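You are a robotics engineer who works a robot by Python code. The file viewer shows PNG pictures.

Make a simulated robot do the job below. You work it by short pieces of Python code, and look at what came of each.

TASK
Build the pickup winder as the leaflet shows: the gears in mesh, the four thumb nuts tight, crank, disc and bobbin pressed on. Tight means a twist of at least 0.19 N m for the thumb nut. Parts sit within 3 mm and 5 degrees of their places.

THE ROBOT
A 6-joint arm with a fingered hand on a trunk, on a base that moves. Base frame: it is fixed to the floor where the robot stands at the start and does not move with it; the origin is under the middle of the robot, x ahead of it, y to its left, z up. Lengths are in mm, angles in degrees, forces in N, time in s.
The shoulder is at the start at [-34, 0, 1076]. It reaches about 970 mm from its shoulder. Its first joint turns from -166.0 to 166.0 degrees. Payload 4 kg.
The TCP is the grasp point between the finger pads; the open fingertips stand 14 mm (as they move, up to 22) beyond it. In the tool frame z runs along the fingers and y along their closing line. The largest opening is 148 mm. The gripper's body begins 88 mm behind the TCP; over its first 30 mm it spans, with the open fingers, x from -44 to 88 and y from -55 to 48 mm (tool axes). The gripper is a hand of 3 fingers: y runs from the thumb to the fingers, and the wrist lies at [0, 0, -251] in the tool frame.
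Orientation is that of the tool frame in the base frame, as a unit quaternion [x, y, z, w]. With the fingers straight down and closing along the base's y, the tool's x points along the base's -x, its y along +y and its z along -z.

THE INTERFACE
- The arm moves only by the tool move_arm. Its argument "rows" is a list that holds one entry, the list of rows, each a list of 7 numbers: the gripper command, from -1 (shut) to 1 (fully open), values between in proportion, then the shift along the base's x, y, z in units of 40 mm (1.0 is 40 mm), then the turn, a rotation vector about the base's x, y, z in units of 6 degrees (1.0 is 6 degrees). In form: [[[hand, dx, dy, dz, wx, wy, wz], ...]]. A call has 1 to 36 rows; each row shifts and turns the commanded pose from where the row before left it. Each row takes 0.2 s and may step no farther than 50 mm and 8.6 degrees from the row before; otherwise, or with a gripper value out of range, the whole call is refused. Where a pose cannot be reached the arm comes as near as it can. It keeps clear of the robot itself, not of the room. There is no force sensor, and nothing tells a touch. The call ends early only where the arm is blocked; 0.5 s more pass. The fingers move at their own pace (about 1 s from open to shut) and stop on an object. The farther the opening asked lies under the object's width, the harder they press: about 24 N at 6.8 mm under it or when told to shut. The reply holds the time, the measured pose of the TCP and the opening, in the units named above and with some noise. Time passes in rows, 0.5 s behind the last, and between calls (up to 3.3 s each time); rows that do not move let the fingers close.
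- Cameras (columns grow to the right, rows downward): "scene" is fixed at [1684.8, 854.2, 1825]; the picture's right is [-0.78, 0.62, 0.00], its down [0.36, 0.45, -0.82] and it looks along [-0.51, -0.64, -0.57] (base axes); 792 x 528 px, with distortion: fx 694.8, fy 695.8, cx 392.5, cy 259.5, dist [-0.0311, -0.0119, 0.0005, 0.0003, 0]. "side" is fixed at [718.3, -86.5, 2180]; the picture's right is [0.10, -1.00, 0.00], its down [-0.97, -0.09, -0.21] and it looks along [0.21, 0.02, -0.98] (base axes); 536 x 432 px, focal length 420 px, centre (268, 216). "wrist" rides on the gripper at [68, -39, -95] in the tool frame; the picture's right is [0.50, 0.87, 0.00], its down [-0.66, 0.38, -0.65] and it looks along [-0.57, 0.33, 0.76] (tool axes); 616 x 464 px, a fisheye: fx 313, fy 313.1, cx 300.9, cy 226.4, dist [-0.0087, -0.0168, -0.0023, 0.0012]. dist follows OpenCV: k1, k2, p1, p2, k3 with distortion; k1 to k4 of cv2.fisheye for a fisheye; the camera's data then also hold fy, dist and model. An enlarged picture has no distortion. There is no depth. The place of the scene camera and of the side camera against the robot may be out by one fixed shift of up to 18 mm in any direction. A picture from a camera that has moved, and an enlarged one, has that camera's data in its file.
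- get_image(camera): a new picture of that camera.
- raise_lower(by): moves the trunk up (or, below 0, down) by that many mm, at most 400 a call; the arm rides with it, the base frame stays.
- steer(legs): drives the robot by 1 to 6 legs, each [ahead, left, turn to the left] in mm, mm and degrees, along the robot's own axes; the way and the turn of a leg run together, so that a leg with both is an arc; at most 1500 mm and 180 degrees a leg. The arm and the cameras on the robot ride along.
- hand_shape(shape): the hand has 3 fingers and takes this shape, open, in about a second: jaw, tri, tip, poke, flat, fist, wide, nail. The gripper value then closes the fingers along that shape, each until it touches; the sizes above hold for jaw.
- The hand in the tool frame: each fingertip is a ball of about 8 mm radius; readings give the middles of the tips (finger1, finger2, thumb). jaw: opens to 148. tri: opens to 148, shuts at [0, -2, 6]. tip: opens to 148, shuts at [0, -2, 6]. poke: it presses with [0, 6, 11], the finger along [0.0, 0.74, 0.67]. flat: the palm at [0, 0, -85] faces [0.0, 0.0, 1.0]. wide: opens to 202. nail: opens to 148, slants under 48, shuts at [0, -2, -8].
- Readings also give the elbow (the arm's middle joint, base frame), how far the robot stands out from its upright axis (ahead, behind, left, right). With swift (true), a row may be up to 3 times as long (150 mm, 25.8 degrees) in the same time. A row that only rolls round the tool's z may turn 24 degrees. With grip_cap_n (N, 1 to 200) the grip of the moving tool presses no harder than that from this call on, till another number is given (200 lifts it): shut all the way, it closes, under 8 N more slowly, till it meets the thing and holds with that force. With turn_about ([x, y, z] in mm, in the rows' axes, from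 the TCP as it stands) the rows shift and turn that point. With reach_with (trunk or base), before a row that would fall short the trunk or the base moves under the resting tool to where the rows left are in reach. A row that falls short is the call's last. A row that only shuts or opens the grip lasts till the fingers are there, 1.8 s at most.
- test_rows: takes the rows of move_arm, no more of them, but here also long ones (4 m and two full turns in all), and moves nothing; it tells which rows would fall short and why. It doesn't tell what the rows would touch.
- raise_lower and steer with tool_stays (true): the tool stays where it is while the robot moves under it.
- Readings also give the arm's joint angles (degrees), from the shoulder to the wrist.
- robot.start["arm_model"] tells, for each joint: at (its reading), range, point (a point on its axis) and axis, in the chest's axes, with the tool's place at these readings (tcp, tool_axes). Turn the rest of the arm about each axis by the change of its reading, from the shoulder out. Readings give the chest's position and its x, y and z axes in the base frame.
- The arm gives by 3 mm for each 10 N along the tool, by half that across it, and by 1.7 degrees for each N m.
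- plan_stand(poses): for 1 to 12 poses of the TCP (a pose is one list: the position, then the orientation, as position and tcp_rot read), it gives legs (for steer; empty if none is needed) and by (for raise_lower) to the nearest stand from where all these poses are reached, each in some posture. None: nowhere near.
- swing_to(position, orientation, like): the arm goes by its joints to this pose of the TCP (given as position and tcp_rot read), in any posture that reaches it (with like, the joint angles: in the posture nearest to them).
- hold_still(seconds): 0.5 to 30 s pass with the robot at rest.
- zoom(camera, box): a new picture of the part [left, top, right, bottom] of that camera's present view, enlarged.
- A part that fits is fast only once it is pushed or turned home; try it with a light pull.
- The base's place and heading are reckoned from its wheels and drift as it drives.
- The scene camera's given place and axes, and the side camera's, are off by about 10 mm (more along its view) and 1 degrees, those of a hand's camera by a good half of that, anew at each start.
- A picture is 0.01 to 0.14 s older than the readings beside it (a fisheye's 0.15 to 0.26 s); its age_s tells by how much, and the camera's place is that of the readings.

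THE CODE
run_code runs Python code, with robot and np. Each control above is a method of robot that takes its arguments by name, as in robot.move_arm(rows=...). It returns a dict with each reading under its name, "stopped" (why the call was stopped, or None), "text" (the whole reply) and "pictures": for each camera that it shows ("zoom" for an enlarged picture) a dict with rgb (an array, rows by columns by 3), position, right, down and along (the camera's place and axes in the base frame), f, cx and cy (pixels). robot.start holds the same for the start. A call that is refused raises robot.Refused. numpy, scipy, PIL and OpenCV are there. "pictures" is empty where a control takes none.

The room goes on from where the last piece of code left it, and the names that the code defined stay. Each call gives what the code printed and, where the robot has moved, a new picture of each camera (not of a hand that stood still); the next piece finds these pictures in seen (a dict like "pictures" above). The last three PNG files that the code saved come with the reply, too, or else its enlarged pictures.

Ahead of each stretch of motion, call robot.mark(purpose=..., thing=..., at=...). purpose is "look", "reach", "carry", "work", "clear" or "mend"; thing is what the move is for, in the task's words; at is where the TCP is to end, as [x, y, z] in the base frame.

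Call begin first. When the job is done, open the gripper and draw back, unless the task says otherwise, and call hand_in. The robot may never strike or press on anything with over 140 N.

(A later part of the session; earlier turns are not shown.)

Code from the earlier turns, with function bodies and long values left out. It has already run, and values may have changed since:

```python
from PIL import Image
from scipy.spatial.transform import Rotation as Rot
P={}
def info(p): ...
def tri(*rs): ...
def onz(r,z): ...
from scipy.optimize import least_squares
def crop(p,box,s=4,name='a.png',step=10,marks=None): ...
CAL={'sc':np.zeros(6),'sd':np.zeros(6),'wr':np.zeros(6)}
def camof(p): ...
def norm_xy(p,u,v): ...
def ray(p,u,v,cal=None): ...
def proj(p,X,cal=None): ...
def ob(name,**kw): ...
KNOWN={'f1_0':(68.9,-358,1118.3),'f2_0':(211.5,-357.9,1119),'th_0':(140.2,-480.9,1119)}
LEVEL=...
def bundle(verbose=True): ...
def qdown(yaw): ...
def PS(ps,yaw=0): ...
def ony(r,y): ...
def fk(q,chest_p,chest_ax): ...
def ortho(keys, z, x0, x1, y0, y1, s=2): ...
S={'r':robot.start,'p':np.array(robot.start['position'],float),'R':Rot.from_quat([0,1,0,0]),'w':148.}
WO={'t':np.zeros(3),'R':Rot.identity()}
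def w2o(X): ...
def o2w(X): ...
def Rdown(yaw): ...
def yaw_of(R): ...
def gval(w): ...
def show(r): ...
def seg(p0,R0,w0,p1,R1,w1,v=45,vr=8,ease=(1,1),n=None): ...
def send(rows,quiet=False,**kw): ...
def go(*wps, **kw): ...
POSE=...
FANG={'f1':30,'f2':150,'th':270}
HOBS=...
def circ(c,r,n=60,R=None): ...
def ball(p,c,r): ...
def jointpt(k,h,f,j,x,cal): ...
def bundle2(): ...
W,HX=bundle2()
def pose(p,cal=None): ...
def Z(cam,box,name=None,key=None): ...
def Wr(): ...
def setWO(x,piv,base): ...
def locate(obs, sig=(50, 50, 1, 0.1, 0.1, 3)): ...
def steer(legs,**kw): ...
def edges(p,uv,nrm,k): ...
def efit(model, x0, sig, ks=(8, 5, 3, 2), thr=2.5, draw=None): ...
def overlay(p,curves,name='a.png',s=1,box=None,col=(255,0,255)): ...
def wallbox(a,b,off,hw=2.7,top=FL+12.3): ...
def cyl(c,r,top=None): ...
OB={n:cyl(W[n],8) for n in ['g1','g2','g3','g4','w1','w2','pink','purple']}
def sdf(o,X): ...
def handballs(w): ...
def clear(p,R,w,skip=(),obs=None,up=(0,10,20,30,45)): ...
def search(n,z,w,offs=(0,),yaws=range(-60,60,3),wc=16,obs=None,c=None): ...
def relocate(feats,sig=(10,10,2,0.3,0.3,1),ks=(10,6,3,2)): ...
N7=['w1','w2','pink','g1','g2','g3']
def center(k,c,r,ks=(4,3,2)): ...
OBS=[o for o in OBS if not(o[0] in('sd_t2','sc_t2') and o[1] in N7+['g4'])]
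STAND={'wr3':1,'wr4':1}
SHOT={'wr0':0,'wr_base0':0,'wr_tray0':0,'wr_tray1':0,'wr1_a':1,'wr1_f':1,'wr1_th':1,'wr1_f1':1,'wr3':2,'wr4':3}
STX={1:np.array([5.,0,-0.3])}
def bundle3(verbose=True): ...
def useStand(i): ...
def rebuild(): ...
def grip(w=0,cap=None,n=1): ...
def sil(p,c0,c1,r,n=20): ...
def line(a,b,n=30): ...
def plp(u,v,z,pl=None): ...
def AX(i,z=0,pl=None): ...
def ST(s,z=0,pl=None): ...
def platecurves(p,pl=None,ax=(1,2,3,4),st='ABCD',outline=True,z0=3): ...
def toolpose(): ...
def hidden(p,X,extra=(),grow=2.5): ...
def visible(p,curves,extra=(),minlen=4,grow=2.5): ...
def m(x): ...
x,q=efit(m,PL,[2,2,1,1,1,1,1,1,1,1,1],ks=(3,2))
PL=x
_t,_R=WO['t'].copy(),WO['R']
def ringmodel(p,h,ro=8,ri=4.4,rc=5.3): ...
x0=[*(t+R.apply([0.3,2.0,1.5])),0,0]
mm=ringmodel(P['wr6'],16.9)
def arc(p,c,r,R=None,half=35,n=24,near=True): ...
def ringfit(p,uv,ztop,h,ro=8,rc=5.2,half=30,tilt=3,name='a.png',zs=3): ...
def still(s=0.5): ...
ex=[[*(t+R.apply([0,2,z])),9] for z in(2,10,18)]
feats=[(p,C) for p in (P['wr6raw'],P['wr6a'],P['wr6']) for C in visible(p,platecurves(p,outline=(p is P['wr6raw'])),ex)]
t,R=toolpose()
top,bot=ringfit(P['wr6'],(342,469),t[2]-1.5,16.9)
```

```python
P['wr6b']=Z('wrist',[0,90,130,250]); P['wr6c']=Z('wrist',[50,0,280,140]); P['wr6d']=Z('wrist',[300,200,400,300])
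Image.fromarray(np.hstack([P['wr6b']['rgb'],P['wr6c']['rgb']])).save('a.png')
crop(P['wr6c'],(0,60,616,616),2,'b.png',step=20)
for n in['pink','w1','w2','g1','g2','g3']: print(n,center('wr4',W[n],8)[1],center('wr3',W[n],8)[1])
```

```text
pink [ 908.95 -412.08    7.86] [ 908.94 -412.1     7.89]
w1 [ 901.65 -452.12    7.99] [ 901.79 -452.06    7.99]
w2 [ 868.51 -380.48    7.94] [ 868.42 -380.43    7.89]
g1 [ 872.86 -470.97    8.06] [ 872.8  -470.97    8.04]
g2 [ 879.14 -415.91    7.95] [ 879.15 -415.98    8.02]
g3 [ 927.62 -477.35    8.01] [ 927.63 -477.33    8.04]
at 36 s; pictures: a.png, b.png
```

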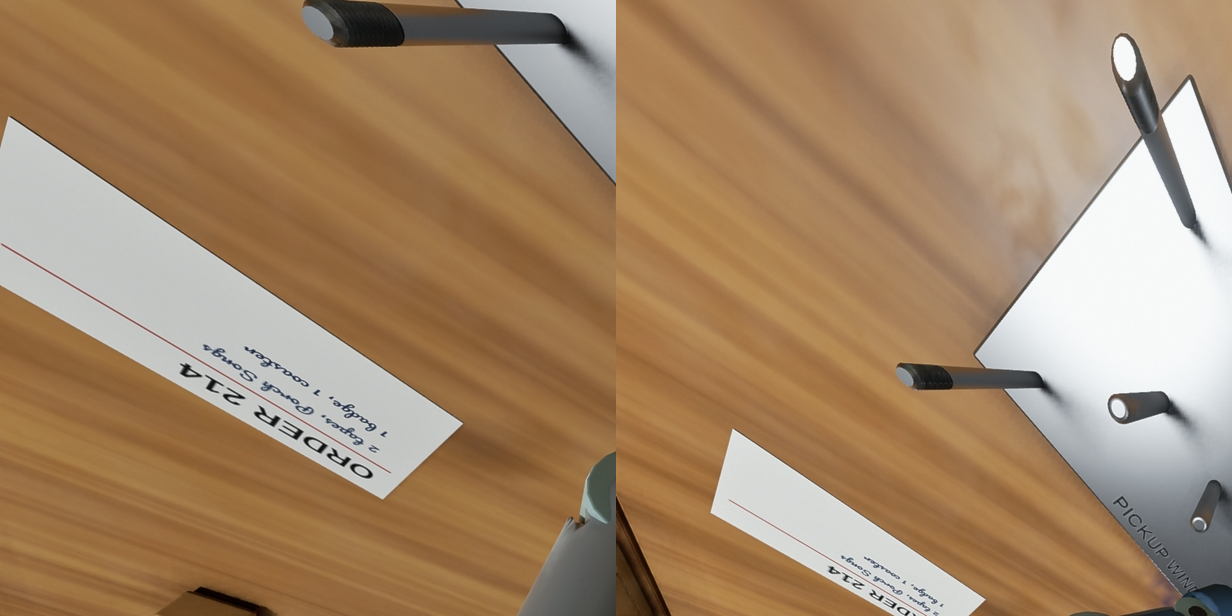

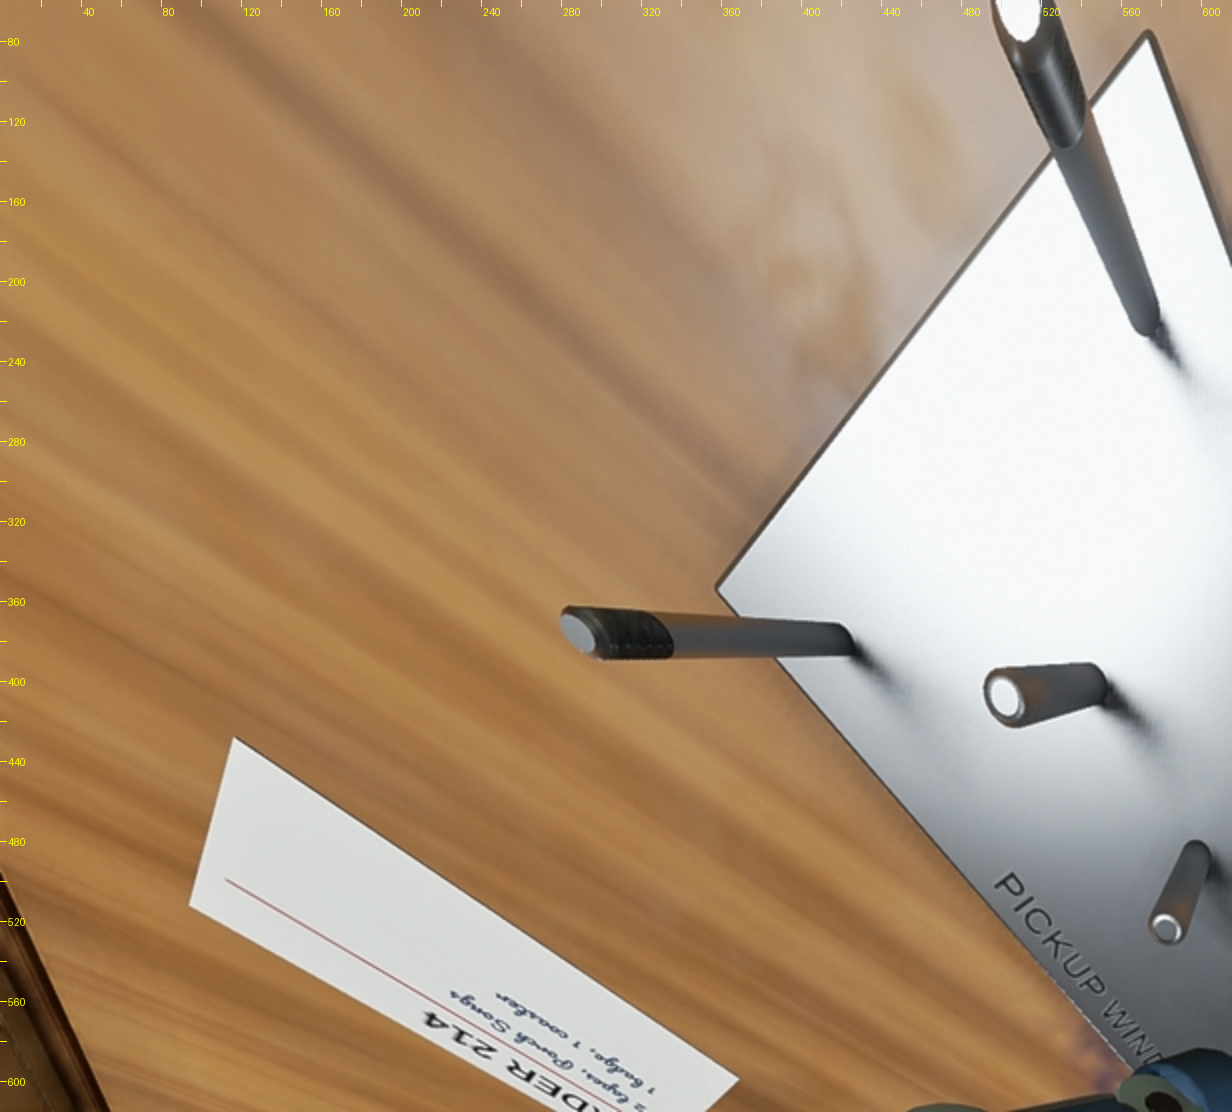

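```python
for n,uv in dict(studA=(288.5,375.5),studB=(509,58),ax1=(501.7,407.3),ax2=(582.7,523.5),c1=(357.5,353.5),c2=(573.5,75),k1=(116,427.7),k4=(94,511.7),k2=(369,598.7)).items(): ob(n,wr6c=uv)
for n,uv in dict(k1=(9,116.5),k2=(462,423.5),k3=(384,499)).items(): ob(n,wr6b=uv)
ob('ax4',wr6=(544,602))
OBS=[o for o in OBS if not(o[0]=='wr_tray0' and o[1]=='tc')]
for k in('wr6','wr6b','wr6c'): STAND[k]=1;SHOT[k]=4
SHS={1:[3,3,3,.3,.3,.3],3:[1,1,1,.2,.2,.2]}
import inspect
def bundle3(verbose=True):
    names=sorted({n for _,n,_ in OBS}); ix={n:i for i,n in enumerate(names)}
    X0=[W[n] if n in W else tri(*[ray(k,*uv) for k,m,uv in OBS if m==n])[0] for n in names]
    keys=sorted({k for k,_,_ in OBS}|{h[0] for h in HOBS}); ns=max(STAND.values()); nh=max(SHOT.values())+1
    grp={k:([ix[n] for kk,n,_ in OBS if kk==k],np.array([uv for kk,_,uv in OBS if kk==k],float)) for k in keys}
    i1=38;i2=i1+3*ns;i3=i2+6*nh
    Q={k:{a:b for a,b in P[k].items() if a!='WO'} for k in keys}; Q0={k:dict(v) for k,v in Q.items()}
    sg=np.array([SHS.get(i,[.4,.4,.4,.15,.15,.15]) for i in range(nh)])
    def setup(x):
        for k in keys:
            if k in SHOT:
                e=x[i2+6*SHOT[k]:][:6]; piv=np.array(Q[k]['position'])+120*np.array(Q[k]['along']); R=Rot.from_rotvec(np.radians(e[3:])); t=piv-R.apply(piv)+e[:3]
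                if k in STAND:
                    s=x[i1+3*(STAND[k]-1):][:3]; Rs=Rot.from_euler('z',s[2],degrees=True); c=np.array([750,-250,0.])
                    t=Rs.apply(t-c)+c+[s[0],s[1],0]; R=Rs*R
                Q[k]['WO']={'R':R,'t':t}
    def jp(k,h,f,j,x,cal):
        a=np.radians(FANG[f]); e=np.array([np.cos(a),np.sin(a),0]); t=np.array([-np.sin(a),np.cos(a),0])
        i={'h0':0,'h1':4}[h]+2*j+(8 if f=='th' else 0); c=x[i]*e+[0,0,x[i+1]]; hw=x[16+j+(2 if f=='th' else 0)]
        p0,R=POSE[h]; o,_=pose(Q0[k],cal); s=np.sign(np.dot(R.inv().apply(o-p0),t)); return p0+R.apply(c+s*hw*t)
    def res(x):
        cal={'sc':x[:6],'sd':x[6:12],'wr':x[12:18]}; X=x[i3:].reshape(-1,3); r=[]; setup(x)
        for k in keys:
            i,uv=grp[k]
            if len(i): r.append((proj(Q[k],X[i],cal)-uv).ravel()/0.6)
        for k,h,f,j,uv in HOBS: r.append((proj(Q0[k],jp(k,h,f,j,x[18:38],cal),cal)-uv)/(5.0 if k[:3]=='wr1' else 1.5))
        r.append(x[:18]/np.array([15,15,18,1,1,1]*2+[4,4,4,.6,.6,.6]))
        r.append((x[i2:i3].reshape(-1,6)/sg).ravel())
        for n,v in KNOWN.items(): r.append((X[ix[n]]-v)/1.5)
        for L in LEVEL:
            z=X[[ix[n] for n in L],2]; r.append((z-z.mean())/0.2)
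        return np.concatenate(r)
    s=least_squares(res,np.concatenate([CAL['sc'],CAL['sd'],CAL['wr'],HX,np.ravel([STX[i+1] for i in range(ns)]),np.zeros(6*nh),np.ravel(X0)]),loss='soft_l1',max_nfev=40)
    x=s.x; setup(x); CAL.update(sc=x[:6],sd=x[6:12],wr=x[12:18]); X=x[i3:].reshape(-1,3)
    for i in range(ns): STX[i+1]=x[i1+3*i:][:3]
    for k in keys:
        if 'WO' in Q[k] and len(grp[k][0]): P[k]['WO']=Q[k]['WO']
    W.update({n:X[ix[n]] for n in names})
    print(CAL,s.cost,STX); print(x[i2:i3].reshape(-1,6))
    for k in keys:
        i,uv=grp[k]
        if len(i): print(k,'%.2f'%np.sqrt(((proj(k,X[i])-uv)**2).mean()),end='; ')
    print(); return x
xx=bundle3(); useStand(1)
for n in N7+['g4','ax1','ax2','ax3','ax4','c1','k1','studA','studB','studC','studD']: print(n,W[n],end='; ')
def fitplate():
    global PL
    def m(x): 
        out=[]
        for k in('sc_base','sd_base'): out+=[(P[k],C) for C in platecurves(P[k],x)]
        out+=[(P['wr1_a'],C) for C in platecurves(P['wr1_a'],x,ax=(1,2),st='AB',outline=False)]
        out+=[(P['wr6c'],C) for C in platecurves(P['wr6c'],x,ax=(1,2),st='AB',outline=False)]
        return out
    c=np.mean([W['stud'+s] for s in 'ABCD'],0); x0=PL.copy(); x0[:2]=c[:2]; x0[3]=np.mean([W['c%d'%i][2] for i in(1,2,3,4)])
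    PL,q=efit(m,x0,[2,2,1,1,1,1,1,1,1,1,1],ks=(6,3,2)); print('\nPL',PL,q)
fitplate()
for n in['pink','w1','g1','g2']: print(n,center('wr4',W[n],8)[1][2],center('wr3',W[n],8)[1][2])
```

```text
{'sc': array([-8.1 ,  2.21,  3.19,  0.7 ,  0.83, -0.05]), 'sd': array([ 15.43,  -4.94, -12.22,  -0.22,   0.06,  -0.37]), 'wr': array([ 2.26,  0.56,  1.49,  0.31, -0.52, -0.31])} 57.97038844176254 {1: array([ 0.37, -0.27, -0.25])}
[[-0.11  0.11 -0.2  -0.05  0.02  0.04]
 [-3.72 -2.21  0.16 -0.03  0.21 -0.19]
 [ 0.19 -0.33  0.06 -0.03 -0.09 -0.02]
 [-0.55  1.24 -0.46  0.29 -0.06  0.03]
 [-0.1   0.14  0.53 -0.07  0.03  0.  ]]
sc_base 0.43; sc_corner 0.35; sc_hand0 0.07; sc_t1 0.27; sc_t2 0.23; sc_t3 0.38; sd_base 0.39; sd_card 0.50; sd_corner 0.41; sd_t1 0.39; sd_t2 0.29; sd_t3 0.33; sd_t4 0.35; wr1_a 0.37; wr1_f 0.41; wr3 0.14; wr4 0.19; wr6 0.12; wr6b 0.39; wr6c 0.34; wr_base0 0.54; wr_tray0 0.15; wr_tray1 0.41; 
w1 [ 898.51 -451.63  814.34]; w2 [ 865.4  -380.44  814.51]; pink [ 905.68 -411.88  824.3 ]; g1 [ 869.75 -470.57  856.3 ]; g2 [ 876.   -415.85  856.31]; g3 [ 924.27 -476.83  856.36]; g4 [ 930.65 -422.2   856.36]; ax1 [ 633.32 -108.85  867.17]; ax2 [650.65 -69.86 867.15]; ax3 [667.61 -31.03 867.36]; ax4 [684.47   7.63 867.42]; c1 [ 665.83 -181.04  811.64]; k1 [ 776.   -287.3   801.53]; studA [ 659.1  -157.42  876.42]; studB [ 580.37 -122.69  876.33]; studC [737.63  21.52 876.35]; studD [658.91  56.   876.13]; 
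PL [659.18 -50.51  66.25 811.84  42.28  97.79  42.86 117.46  59.17  55.32  65.19] inl 1289/1536 med 0.37
pink 7.830215751981921 7.8538156837103985
w1 7.946391423330669 7.9550641491273595
g1 8.01324068249094 8.00340890522276
g2 7.914599721901694 7.984390816693192
at 36 s; pictures: none, as the robot has not moved
```

```python
FL=807.5; rebuild()
useStand(1)
pr=Wr(); pa=Z('wrist',[60,0,330,200]); pc=Z('wrist',[235,130,355,250])
t,R=toolpose(); ex=[[*(t+R.apply([0,2,z])),9] for z in(2,10,18)]
feats=[(p,C) for p in (pr,pa,pc) for C in visible(p,platecurves(p,outline=(p is pr)),ex)]
relocate(feats,ks=(8,4,2)); t,R=toolpose()
for ro in(7.85,8,8.15):
    top,bot=ringfit(pc,(342,469),t[2]-1.0,16.8,ro=ro,name=None); print('  offset',AX(3,PL[9])-bot)
top,bot=ringfit(pc,(342,469),t[2]-1.0,16.8,ro=7.92,name=None); print('  offset',AX(3,PL[9])-bot)
overlay(P['sc6'],[circ(top,8),circ(bot,8)]+platecurves(P['sc6'],outline=False),'b.png',4,(380,280,500,420))
```

```text
reloc [-0.17  0.15  1.74 -0.09 -0.04 -0.08] inl 423/525 med 0.44 | WO rot [-0.08 -0.04 -0.33] tcp world [667.15 -32.46 895.04] odom [666.0, -32.7, 893.3]
top [664.68 -32.91 895.46] tilt [ 0.26 -1.41] rc 5.12 bottom [665.09 -32.84 878.66] inl 87/144 med 0.15 | in tool: top [ 2.5  -0.21 -0.41] bottom [ 2.06 -0.12 16.39]
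  offset [  2.59   1.67 -11.5 ]
top [665.6  -32.27 894.08] tilt [-0.03 -1.02] rc 4.96 bottom [665.89 -32.28 877.28] inl 88/144 med 0.22 | in tool: top [1.53 0.35 0.97] bottom [ 1.2   0.37 17.76]
  offset [  1.79   1.11 -10.12]
top [666.49 -31.65 892.75] tilt [-0.27 -0.61] rc 5.03 bottom [666.67 -31.73 875.95] inl 85/144 med 0.32 | in tool: top [0.57 0.88 2.29] bottom [ 0.38  0.84 19.09]
  offset [ 1.02  0.56 -8.79]
top [665.11 -32.61 894.81] tilt [ 0.12 -1.23] rc 4.98 bottom [665.47 -32.57 878.01] inl 85/144 med 0.18 | in tool: top [2.04 0.05 0.24] bottom [ 1.65  0.11 17.03]
  offset [  2.22   1.41 -10.85]
at 36 s; pictures: b.png
```

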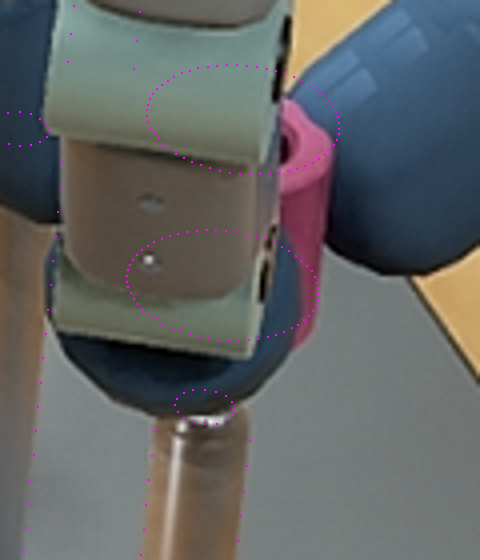

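```python
useStand(1)
def lag():
    return np.array(S['r']['position'])-S['p']
r=go(dict(d=[1.3,0.8,-5],n=1),dict(d=[0,0,-10],v=4))
if lag()[2]<1.2 and not r['stopped']:
    c=o2w(S['p']); r=go(dict(p=[c[0],c[1],836],v=14),dict(p=[c[0],c[1],829.8],v=4),dict(n=1))
p=Z('wrist',[235,130,355,250],'a.png')
```

```text
t 37.2 pos [666.9, -32.4, 878.4] cmd [666.46 -32.29 878.  ] rot err [-0.12  0.11 -0.29] yaw 5.96 w 11.4 stopped None
  tips [[11.3, 6.7, 5.0], [-11.7, 6.6, 4.9], [-0.5, -10.6, 4.8]] q [77.1, 37.2, 0.0, 94.5, 12.8, 47.1, -70.2] base [212.3, -313.3, 111.4]
t 38.6 pos [667.8, -31.7, 828.9] cmd [666.46 -32.29 829.8 ] rot err [-0.12  0.11 -0.29] yaw 5.96 w 11.4 stopped None
  tips [[13.1, 7.1, 5.4], [-11.7, 6.6, 4.9], [-0.5, -10.6, 4.8]] q [76.3, 42.0, 0.0, 95.0, 14.1, 41.8, -71.2] base [212.3, -313.3, 111.4]
at 39 s; pictures: scene, wrist, side, a.png
```

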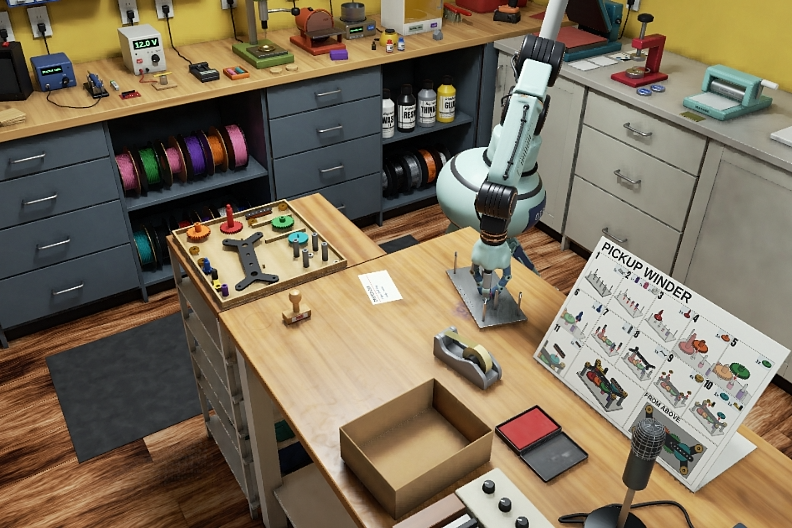

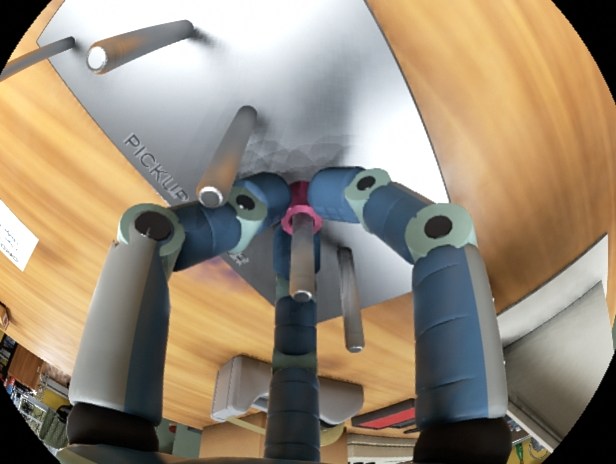

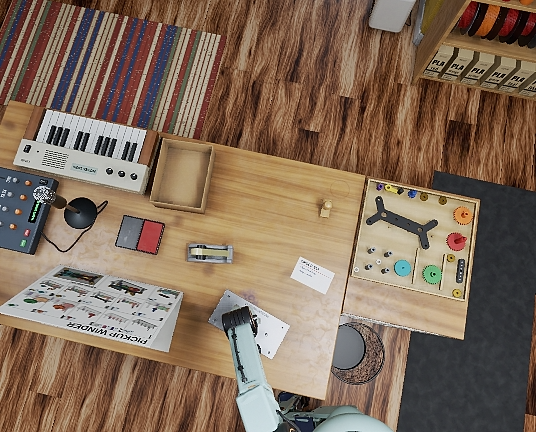

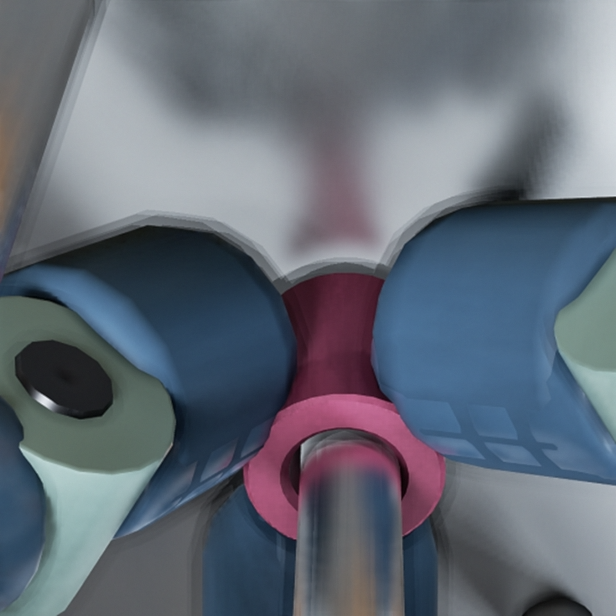

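```python
PAIRS=[]
def platefix(extra=(),ax=(1,2,3,4),st='ABCD',z0=3,ks=(8,4,2),outline=False,sig=(10,10,2,0.3,0.3,1),name=None):
    pr=Wr(); ps=[pr]+[Z('wrist',b) for b in([50,0,280,140],[170,60,430,300],[330,0,560,140])]
    feats=[(p,C) for p in ps for C in visible(p,platecurves(p,ax=ax,st=st,z0=z0,outline=outline and p is pr),extra)]
    x=relocate(feats,sig=sig,ks=ks)
    PAIRS.append((S.get('stand',1),dict(S['r']),S['p'].copy(),S['R'],pose(pr),{k:pr[k] for k in('position','right','down','along')}))
    if name: Image.fromarray(np.hstack([np.array(overlay(p,[C for q,C in feats if q is p],None)) for p in ps[1:3]])).save(name)
    return x
t,R=toolpose(); ex=[[*(t+R.apply([0,1,z])),9] for z in(2,10,18)]
platefix(ex,z0=18); t,R=toolpose()
print('pin in tool',R.inv().apply(AX(3,16.8)-t))
top,bot=ringfit(Z('wrist',[235,130,355,250]),(344,473),t[2]-1.0,16.8,ro=8.0,name=None); print(AX(3,16.8)-top)
useStand(1)
robot.mark(purpose='clear',thing='pink spacer',at=[668,-31,915])
grip(26)
c=o2w(S['p']); go(dict(p=[c[0],c[1],850],v=20),dict(p=[c[0],c[1],918]),quiet=True)
robot.mark(purpose='reach',thing='white washer',at=[898,-452,815])
r=robot.hand_shape(shape='nail'); S['r']=r; S['w']=148; show(r)
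r=go(dict(p=[885,-430,918],yaw=-6,w=28),dict(p=[898.5,-456,885],v=25),dict(n=2))
p=Z('wrist',[150,90,450,330],'a.png','wr8')
p=Z('scene',[260,175,370,250],'b.png','sc8')
```

```text
reloc [ 0.17 -0.96  1.03  0.02 -0.15  0.11] inl 418/491 med 0.36 | WO rot [ 0.02 -0.15 -0.14] tcp world [669.29 -32.58 829.93] odom [667.8, -31.7, 828.9]
pin in tool [1.45 1.57 1.28]
top [667.76 -31.62 831.28] tilt [-0.33  0.45] rc 4.84 bottom [667.63 -31.71 814.48] inl 86/144 med 0.27 | in tool: top [ 1.42  1.11 -1.36] bottom [ 1.57  1.05 15.44]
[-0.07  0.45 -2.64]
t 39.9 pos [667.8, -31.7, 829.1] cmd [666.46 -32.29 829.8 ] rot err [-0.12  0.11 -0.29] yaw 5.96 w 26.7 stopped None
  tips [[17.5, 10.7, 4.7], [-17.1, 10.7, 4.7], [-0.3, -21.6, 6.5]] q [76.3, 42.0, 0.0, 95.0, 14.1, 41.8, -71.2] base [212.3, -313.3, 111.4]
t 42.3 pos [667.9, -33.7, 917.8] cmd [666.46 -32.29 918.  ] rot err [-0.12  0.11 -0.29] yaw 5.96 w 138.5 stopped None
  tips [[70.0, 39.7, 5.9], [-69.6, 40.4, 5.7], [0.2, -80.8, 6.1]] q [77.9, 33.7, 0.0, 93.5, 12.0, 51.6, -69.7] base [212.3, -313.3, 111.4]
t 45.5 pos [899.7, -453.1, 885.6] cmd [ 899.03 -455.08  885.  ] rot err [0.02 0.34 0.02] yaw -5.73 w 29.0 stopped None
  tips [[19.4, 11.1, -7.8], [-18.1, 9.9, -7.9], [-0.3, -21.5, -8.3]] q [120.9, 66.2, 0.0, 49.5, 8.7, 69.8, -96.9] base [212.3, -313.3, 111.4]
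at 45 s; pictures: scene, wrist, side, a.png, b.png
```

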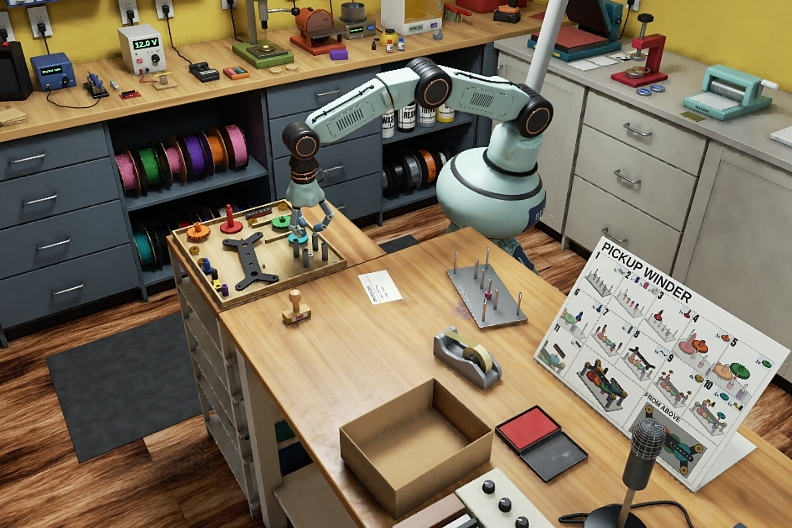

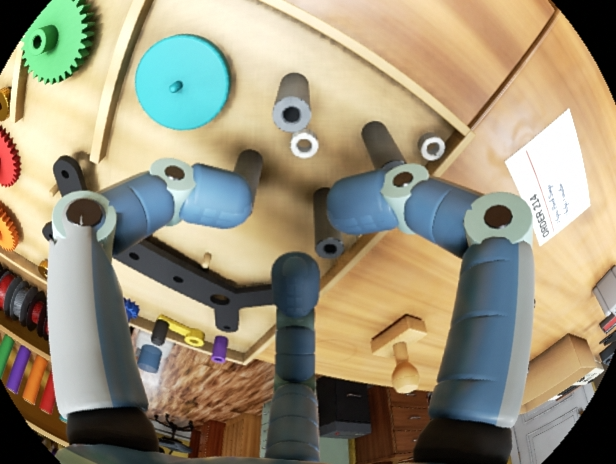

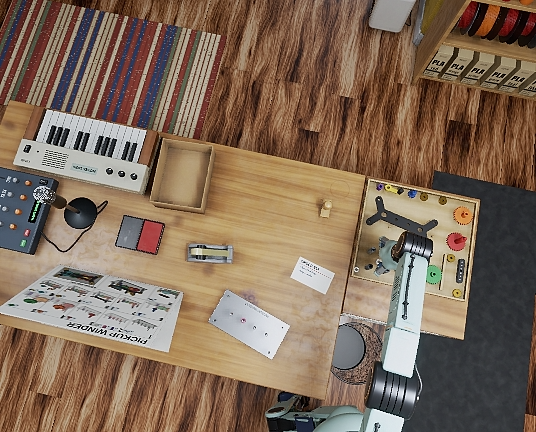

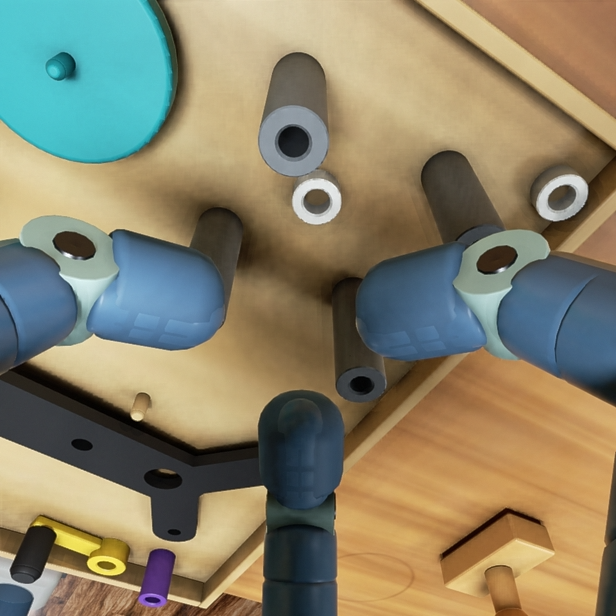

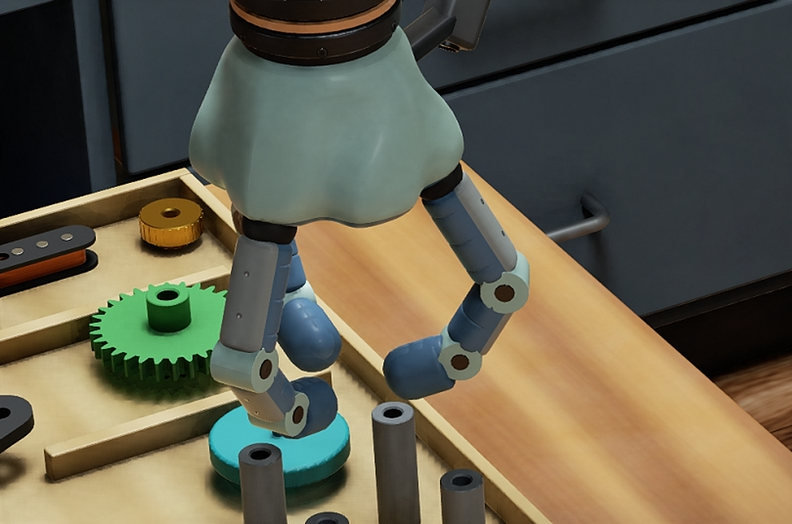

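```python
OB.pop('pink',None)
_handjaw=handballs
def handballs(w):
    if S['r'].get('shape')!='nail' or w>48: return _handjaw(w)
    r=w/2+8; dr=r-22; out=[]
    for f,a in FANG.items():
        J=np.array([[38,-88],[63,-46],[44,-17],[22,-8]],float)+np.array([[0,0],[.3,0],[.85,0],[1,0]])*dr
        e=np.array([np.cos(np.radians(a)),np.sin(np.radians(a))])
        for i,rad in[(0,10),(1,9.3)]:
            for s in np.linspace(0,1,7): q=J[i]*(1-s)+J[i+1]*s; out.append([*(q[0]*e),q[1],rad])
        u=(J[2]-J[3])/np.linalg.norm(J[2]-J[3]); out.append([*(J[3][0]*e),J[3][1],8.3])
        for s in (3,6,9,12,15): q=J[3]+u*s+[0.5,1]; out.append([*(q[0]*e),q[1],10.5])
    return np.array(out)
useStand(1)
pa=Z('wrist',[230,50,470,280])
x=relocate([(pa,C) for C in visible(pa,[circ(W[n],8 if n[0]=='g' else 7.93) for n in['g1','g4','w1','w2']]+sil(pa,W['g1']-[0,0,46],W['g1']-[0,0,3],8)+[arc(pa,np.array([*W[n][:2],FL]),8,half=70) for n in('g1','g2','g3','g4')])],sig=(5,5,1,.2,.2,.3))
overlay(pa,[circ(W[n],8) for n in['g1','g4','w1','w2']]+[circ([*W[n][:2],FL],8) for n in('g1','g2','g3','g4')],'a.png')
search('w1',810,27,(4,5,6),yaws=range(-12,2,1))
t,R=toolpose(); B=handballs(29); 
overlay(P['sc8'],[ball(P['sc8'],t+R.apply(b[:3]),b[3])[::2] for b in B[[6,13,14,16,19,26,33,34,36,39,54,56]]],'b.png',2,(190,240,560,470))
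```

```text
reloc [-1.22 -0.09  0.22  0.12  0.09  0.11] inl 324/365 med 0.19 | WO rot [ 0.12  0.09 -0.14] tcp world [ 897.96 -454.11  885.82] odom [899.7, -453.1, 885.6]
w1 off 4 [((np.float64(-2.2), 'disc'), -5, 4, 330), ((np.float64(-2.4), 'g4'), -4, 4, 330), ((np.float64(-2.4), 'disc'), -6, 4, 330)]
w1 off 5 [((np.float64(-2.0), 'disc'), -4, 5, 330), ((np.float64(-2.3), 'g4'), -3, 5, 330), ((np.float64(-2.3), 'g2'), -10, 5, 180)]
w1 off 6 [((np.float64(-1.8), 'disc'), -3, 6, 330), ((np.float64(-2.1), 'disc'), -4, 6, 330), ((np.float64(-2.2), 'g4'), -2, 6, 330)]
at 45 s; pictures: a.png, b.png
```

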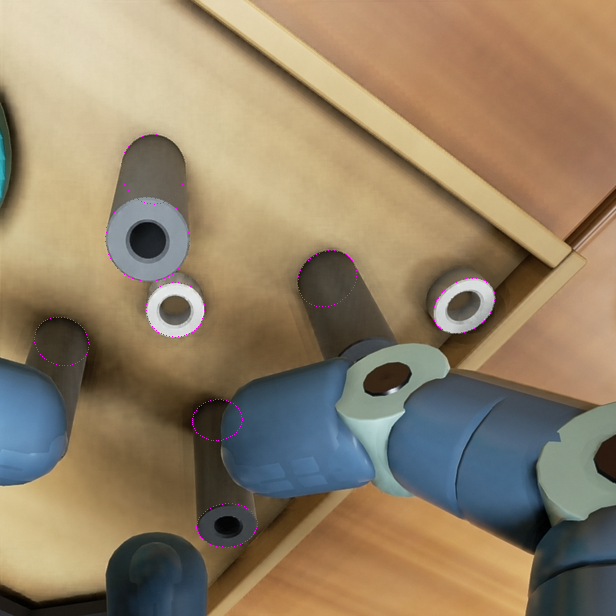

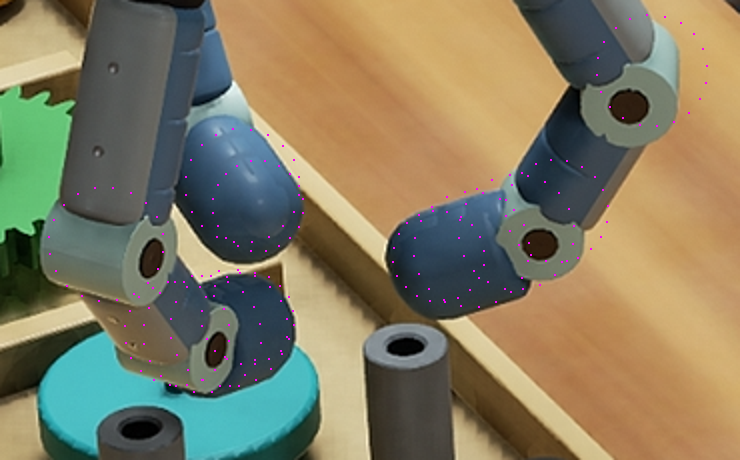

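```python
pr=Wr()
def joint_rz(p,uv,f,hw):
    t,R=toolpose(); o,d=ray(p,*uv); o=R.inv().apply(o-t); d=R.inv().apply(d)
    a=np.radians(FANG[f]); e=np.array([np.cos(a),np.sin(a),0]); n=np.array([-np.sin(a),np.cos(a),0]); s=np.sign(o@n)
    X=o+d*(s*hw-o@n)/(d@n); return np.array([X@e,X[2]])
print('th PIP',joint_rz(pr,(85,211),'th',8),'DIP',joint_rz(pr,(173,173),'th',7.5),'f1 PIP',joint_rz(pr,(497,216),'f1',9.4),'DIP',joint_rz(pr,(403,179),'f1',8.5))
print('scene f1',joint_rz(P['sc8'],(504.5,292.5),'f1',9.4),joint_rz(P['sc8'],(459.5,361.5),'f1',8.5))
pd=Z('wrist',[120,20,250,145])
x,q=efit(lambda x:[(p,circ(x[:3],x[3],90)) for p in(pd,P['sd_t2'],P['sc_t2'])],[*W['disc'][:2],FL+16,27],[3,3,3,2],ks=(8,4,2)); print(x,q,W['disc'])
DISC=x
overlay(pd,[circ(x[:3],x[3],90)],'a.png')
overlay(P['sc_t2'],[circ(x[:3],x[3],90),circ(x[:3]-[0,0,8],x[3],90)],'b.png',4,(275,235,425,345))
```

```text
th PIP [ 64.34 -42.76] DIP [ 49.29 -13.68] f1 PIP [ 59.52 -42.79] DIP [ 41.89 -12.95]
scene f1 [ 59.32 -44.18] [ 41.6  -15.12]
[ 885.4  -528.52  823.98   26.89] inl 244/270 med 0.29 [ 885.02 -528.31  832.05]
at 45 s; pictures: a.png, b.png
```

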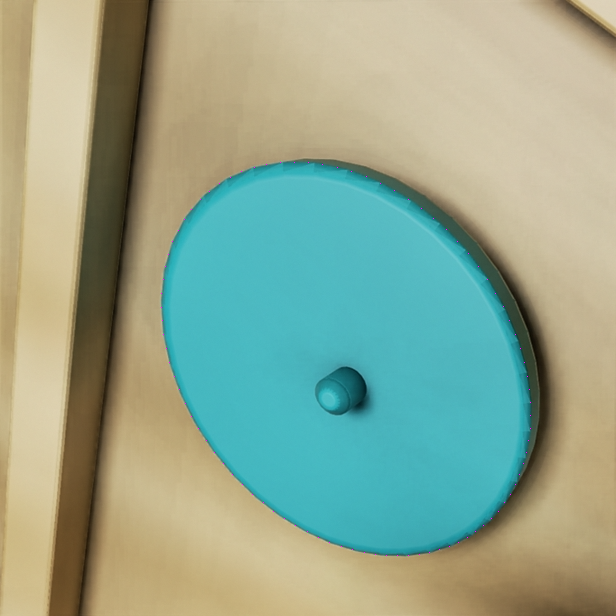

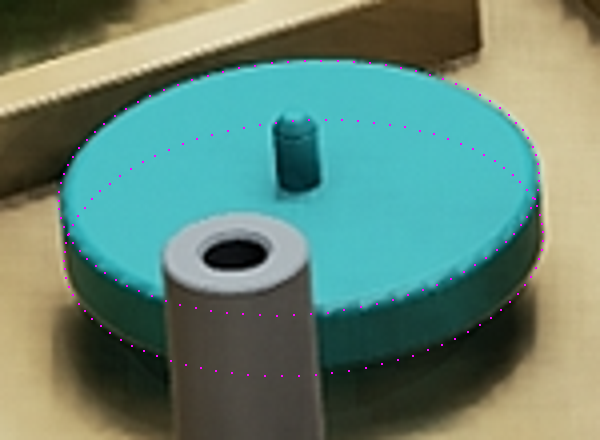

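```python
def handballs(w):
    if S['r'].get('shape')!='nail' or w>48: return _handjaw(w)
    r=w/2+8; dr=r-22; out=[]
    for f,a in FANG.items():
        J=np.array([[38,-88],[64.3,-43],[49,-14],[21.5,-8]] if f=='th' else [[38,-88],[59.4,-43.5],[41.7,-14],[22,-8]],float)+np.array([[0,0],[.3,0],[.85,0],[1,0]])*dr
        e=np.array([np.cos(np.radians(a)),np.sin(np.radians(a))])
        for i,rad in[(0,10),(1,9.)]:
            for s in np.linspace(0,1,7): q=J[i]*(1-s)+J[i+1]*s; out.append([*(q[0]*e),q[1],rad])
        u=(J[2]-J[3])/np.linalg.norm(J[2]-J[3]); out.append([*(J[3][0]*e),J[3][1],8.3])
        for s in (2,5,8,11,13): q=J[3]+u*s+[0.5,0.5]; out.append([*(q[0]*e),q[1],10.3])
    return np.array(out)
def shape(s):
    r=robot.hand_shape(shape=s); S['r']=r; S['w']=148; show(r); return r
OB['disc']=cyl(DISC[:3],27,824.3)
shape('jaw')
best=[]
for y in np.arange(-12,0,1.):
    for dx in(-2,-1,0,1):
        for dy in(-4,-5,-6):
            p=np.array([W['w1'][0]+dx,W['w1'][1]+dy,823.5])
            best.append((min(clear(p,Rdown(y),27),clear(p,Rdown(y),14,skip=['w1'])),y,dx,dy))
for dy in(-4,-5,-6): print(sorted([b for b in best if b[3]==dy],reverse=True)[:3])
```

```text
t 46.4 pos [899.8, -453.0, 885.7] cmd [ 899.03 -455.08  885.  ] rot err [ 0.02  0.34 -0.21] yaw -5.96 w 141.5 stopped None
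  tips [[67.2, 38.4, 6.4], [-67.8, 38.4, 7.3], [0.5, -79.8, 7.2]] q [120.9, 66.1, 0.0, 49.7, 8.7, 69.7, -96.8] base [212.3, -313.3, 111.4]
[((np.float64(0.7), 'g4'), np.float64(-7.0), 0, -4), ((np.float64(0.7), 'g4'), np.float64(-8.0), -2, -4), ((np.float64(0.6), 'g2'), np.float64(-8.0), -1, -4)]
[((np.float64(1.6), 'g4'), np.float64(-8.0), -2, -5), ((np.float64(1.5), 'g2'), np.float64(-7.0), 0, -5), ((np.float64(1.4), 'g2'), np.float64(-8.0), -1, -5)]
[((np.float64(2.5), 'w1'), np.float64(-8.0), -2, -6), ((np.float64(2.3), 'g2'), np.float64(-7.0), 0, -6), ((np.float64(2.2), 'g4'), np.float64(-6.0), 1, -6)]
at 46 s; pictures: scene, wrist, side
```

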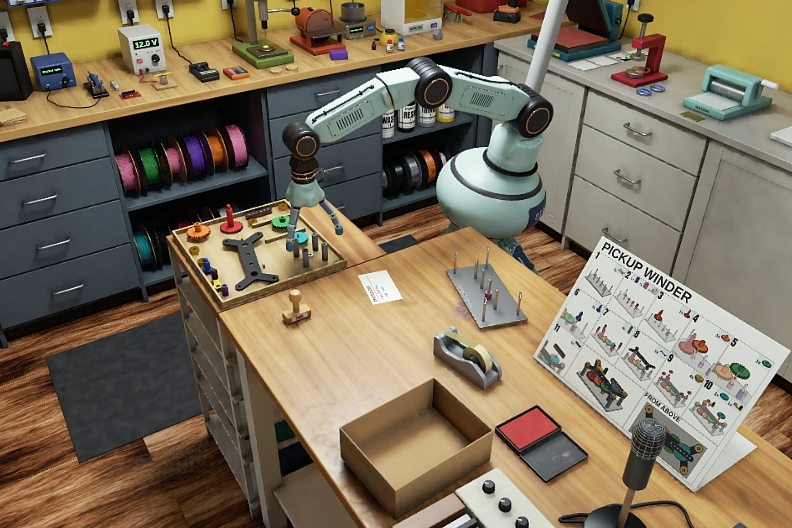

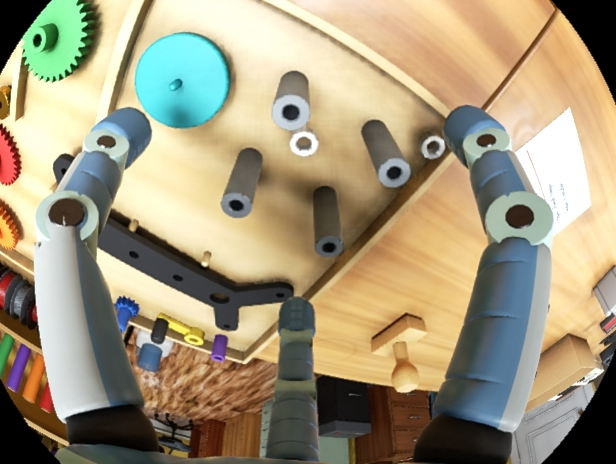

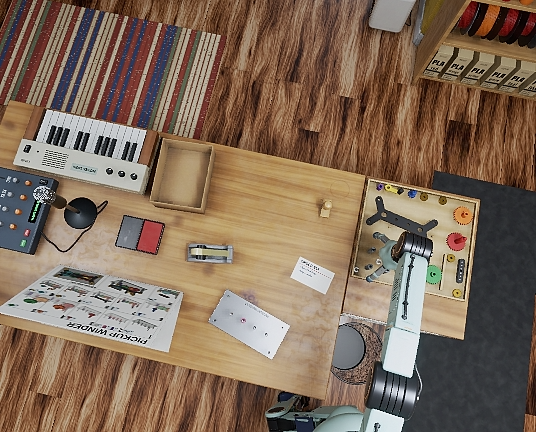

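```python
def here(): return o2w(S['r']['position'])
def to(p,**kw):
    # move the measured tool to p (world): keeps the present gap between command and reading
    return dict(p=np.asarray(p,float)-WO['R'].apply(lag()),**kw)
def flat():
    # keep only the floor-plane part of the correction, about the present tool place
    c=here(); WO['R']=Rot.from_euler('z',WO['R'].as_euler('zyx')[0]); WO['t']=c-WO['R'].apply(S['r']['position'])
flat()
tg=np.array([W['w1'][0]-0.5,W['w1'][1]-5,823.5])
r=go(to([tg[0],tg[1],885],yaw=-7.3,w=26,n=1),dict(n=4),to([tg[0],tg[1],862],v=14),dict(n=2))
def trayfix(names,feet=(),box=(170,30,470,300),sig=(5,5,1,.2,.2,.3),ks=(10,6,3,2),name='a.png',extra=()):
    pa=Z('wrist',box); cs=[circ(W[n],RAD[n]) for n in names]+[arc(pa,np.array([*W[n][:2],FL]),RAD[n],half=70) for n in feet]
    cs=visible(pa,cs,extra); x=relocate([(pa,C) for C in cs],sig=sig,ks=ks)
    if name: overlay(pa,cs,name)
    flat(); return pa
RAD={**{n:8 for n in('g1','g2','g3','g4')},'w1':7.93,'w2':7.93,'purple':7.9}
pa=trayfix(['g1','g2','g3','g4','w1','w2'],['g1','g2','g3','g4']); print(here()-tg,yaw_of(toolpose()[1]))
```

```text
t 48.7 pos [899.9, -456.4, 861.1] cmd [ 898.98 -457.7   861.08] rot err [ 0.01  0.23 -0.06] yaw -7.22 w 33.5 stopped None
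  tips [[15.8, 9.6, 3.6], [-15.0, 9.8, 3.7], [0.2, -25.6, 4.9]] q [120.9, 67.9, 0.0, 50.2, 8.9, 67.4, -95.9] base [212.3, -313.3, 111.4]
reloc [ 1.39  0.27  1.14  0.05 -0.02  0.08] inl 266/326 med 0.20 | WO rot [ 0.05 -0.02 -0.06] tcp world [ 899.55 -457.14  862.46] odom [899.9, -456.4, 861.1]
[ 1.54 -0.51 38.96] -7.28149094783714
at 49 s; pictures: scene, wrist, side, a.png
```

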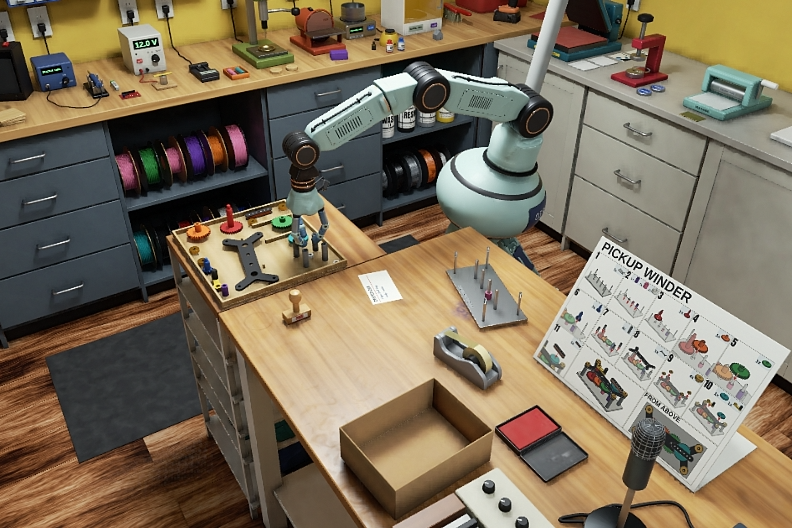

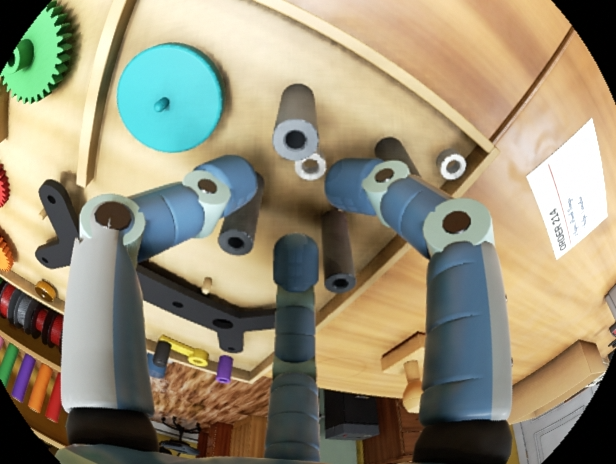

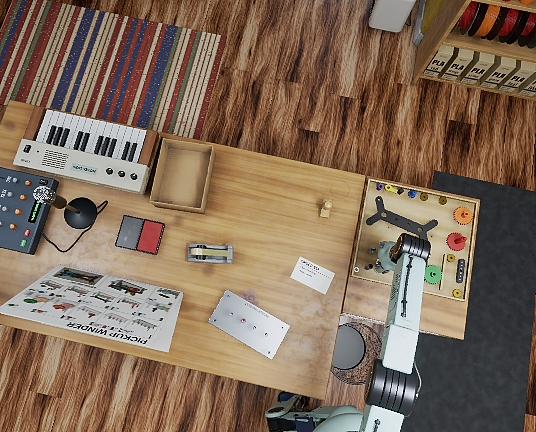

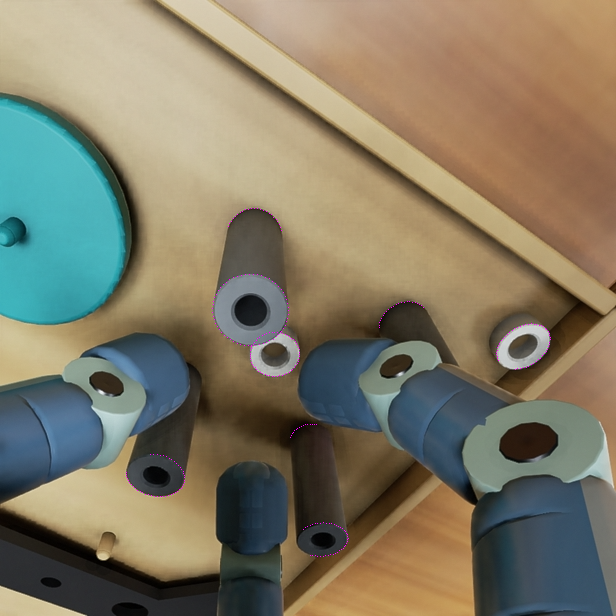

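```python
r=go(to([tg[0],tg[1],860],n=2),dict(n=1))
if max(np.hypot(*f[:2]) for f in r['fingertips'])<23.5 and min(np.hypot(*f[:2]) for f in r['fingertips'])>19.5:
    r=go(dict(d=[0,0,824.5-860],v=9),dict(n=2))
pa=trayfix(['g1','g3','g4','w2'],['g1'],box=(130,60,480,330)); print(here()-tg,yaw_of(toolpose()[1]))
p=Z('scene',[275,215,345,262],'b.png')
```

```text
t 49.6 pos [898.9, -456.2, 857.8] cmd [ 897.43 -457.19  858.61] rot err [ 0.01  0.23 -0.06] yaw -7.22 w 27.0 stopped None
  tips [[18.1, 10.0, 6.5], [-17.7, 9.8, 4.9], [0.3, -20.7, 5.9]] q [120.8, 67.7, 0.0, 51.0, 8.9, 66.8, -95.9] base [212.3, -313.3, 111.4]
t 51.1 pos [898.6, -456.8, 822.9] cmd [ 897.43 -457.19  823.11] rot err [ 0.01  0.23 -0.06] yaw -7.22 w 27.0 stopped None
  tips [[18.1, 10.0, 6.5], [-17.7, 9.8, 4.9], [0.3, -20.7, 5.9]] q [120.5, 70.6, 0.0, 51.2, 9.2, 63.8, -96.2] base [212.3, -313.3, 111.4]
reloc [-0.81 -1.28 -0.41 -0.04 -0.   -0.04] inl 186/221 med 0.21 | WO rot [-0.04 -0.   -0.1 ] tcp world [ 897.44 -458.81  823.85] odom [898.6, -456.8, 822.9]
[-0.57 -2.19  0.35] -7.321101826825236
at 51 s; pictures: scene, wrist, side, a.png, b.png
```

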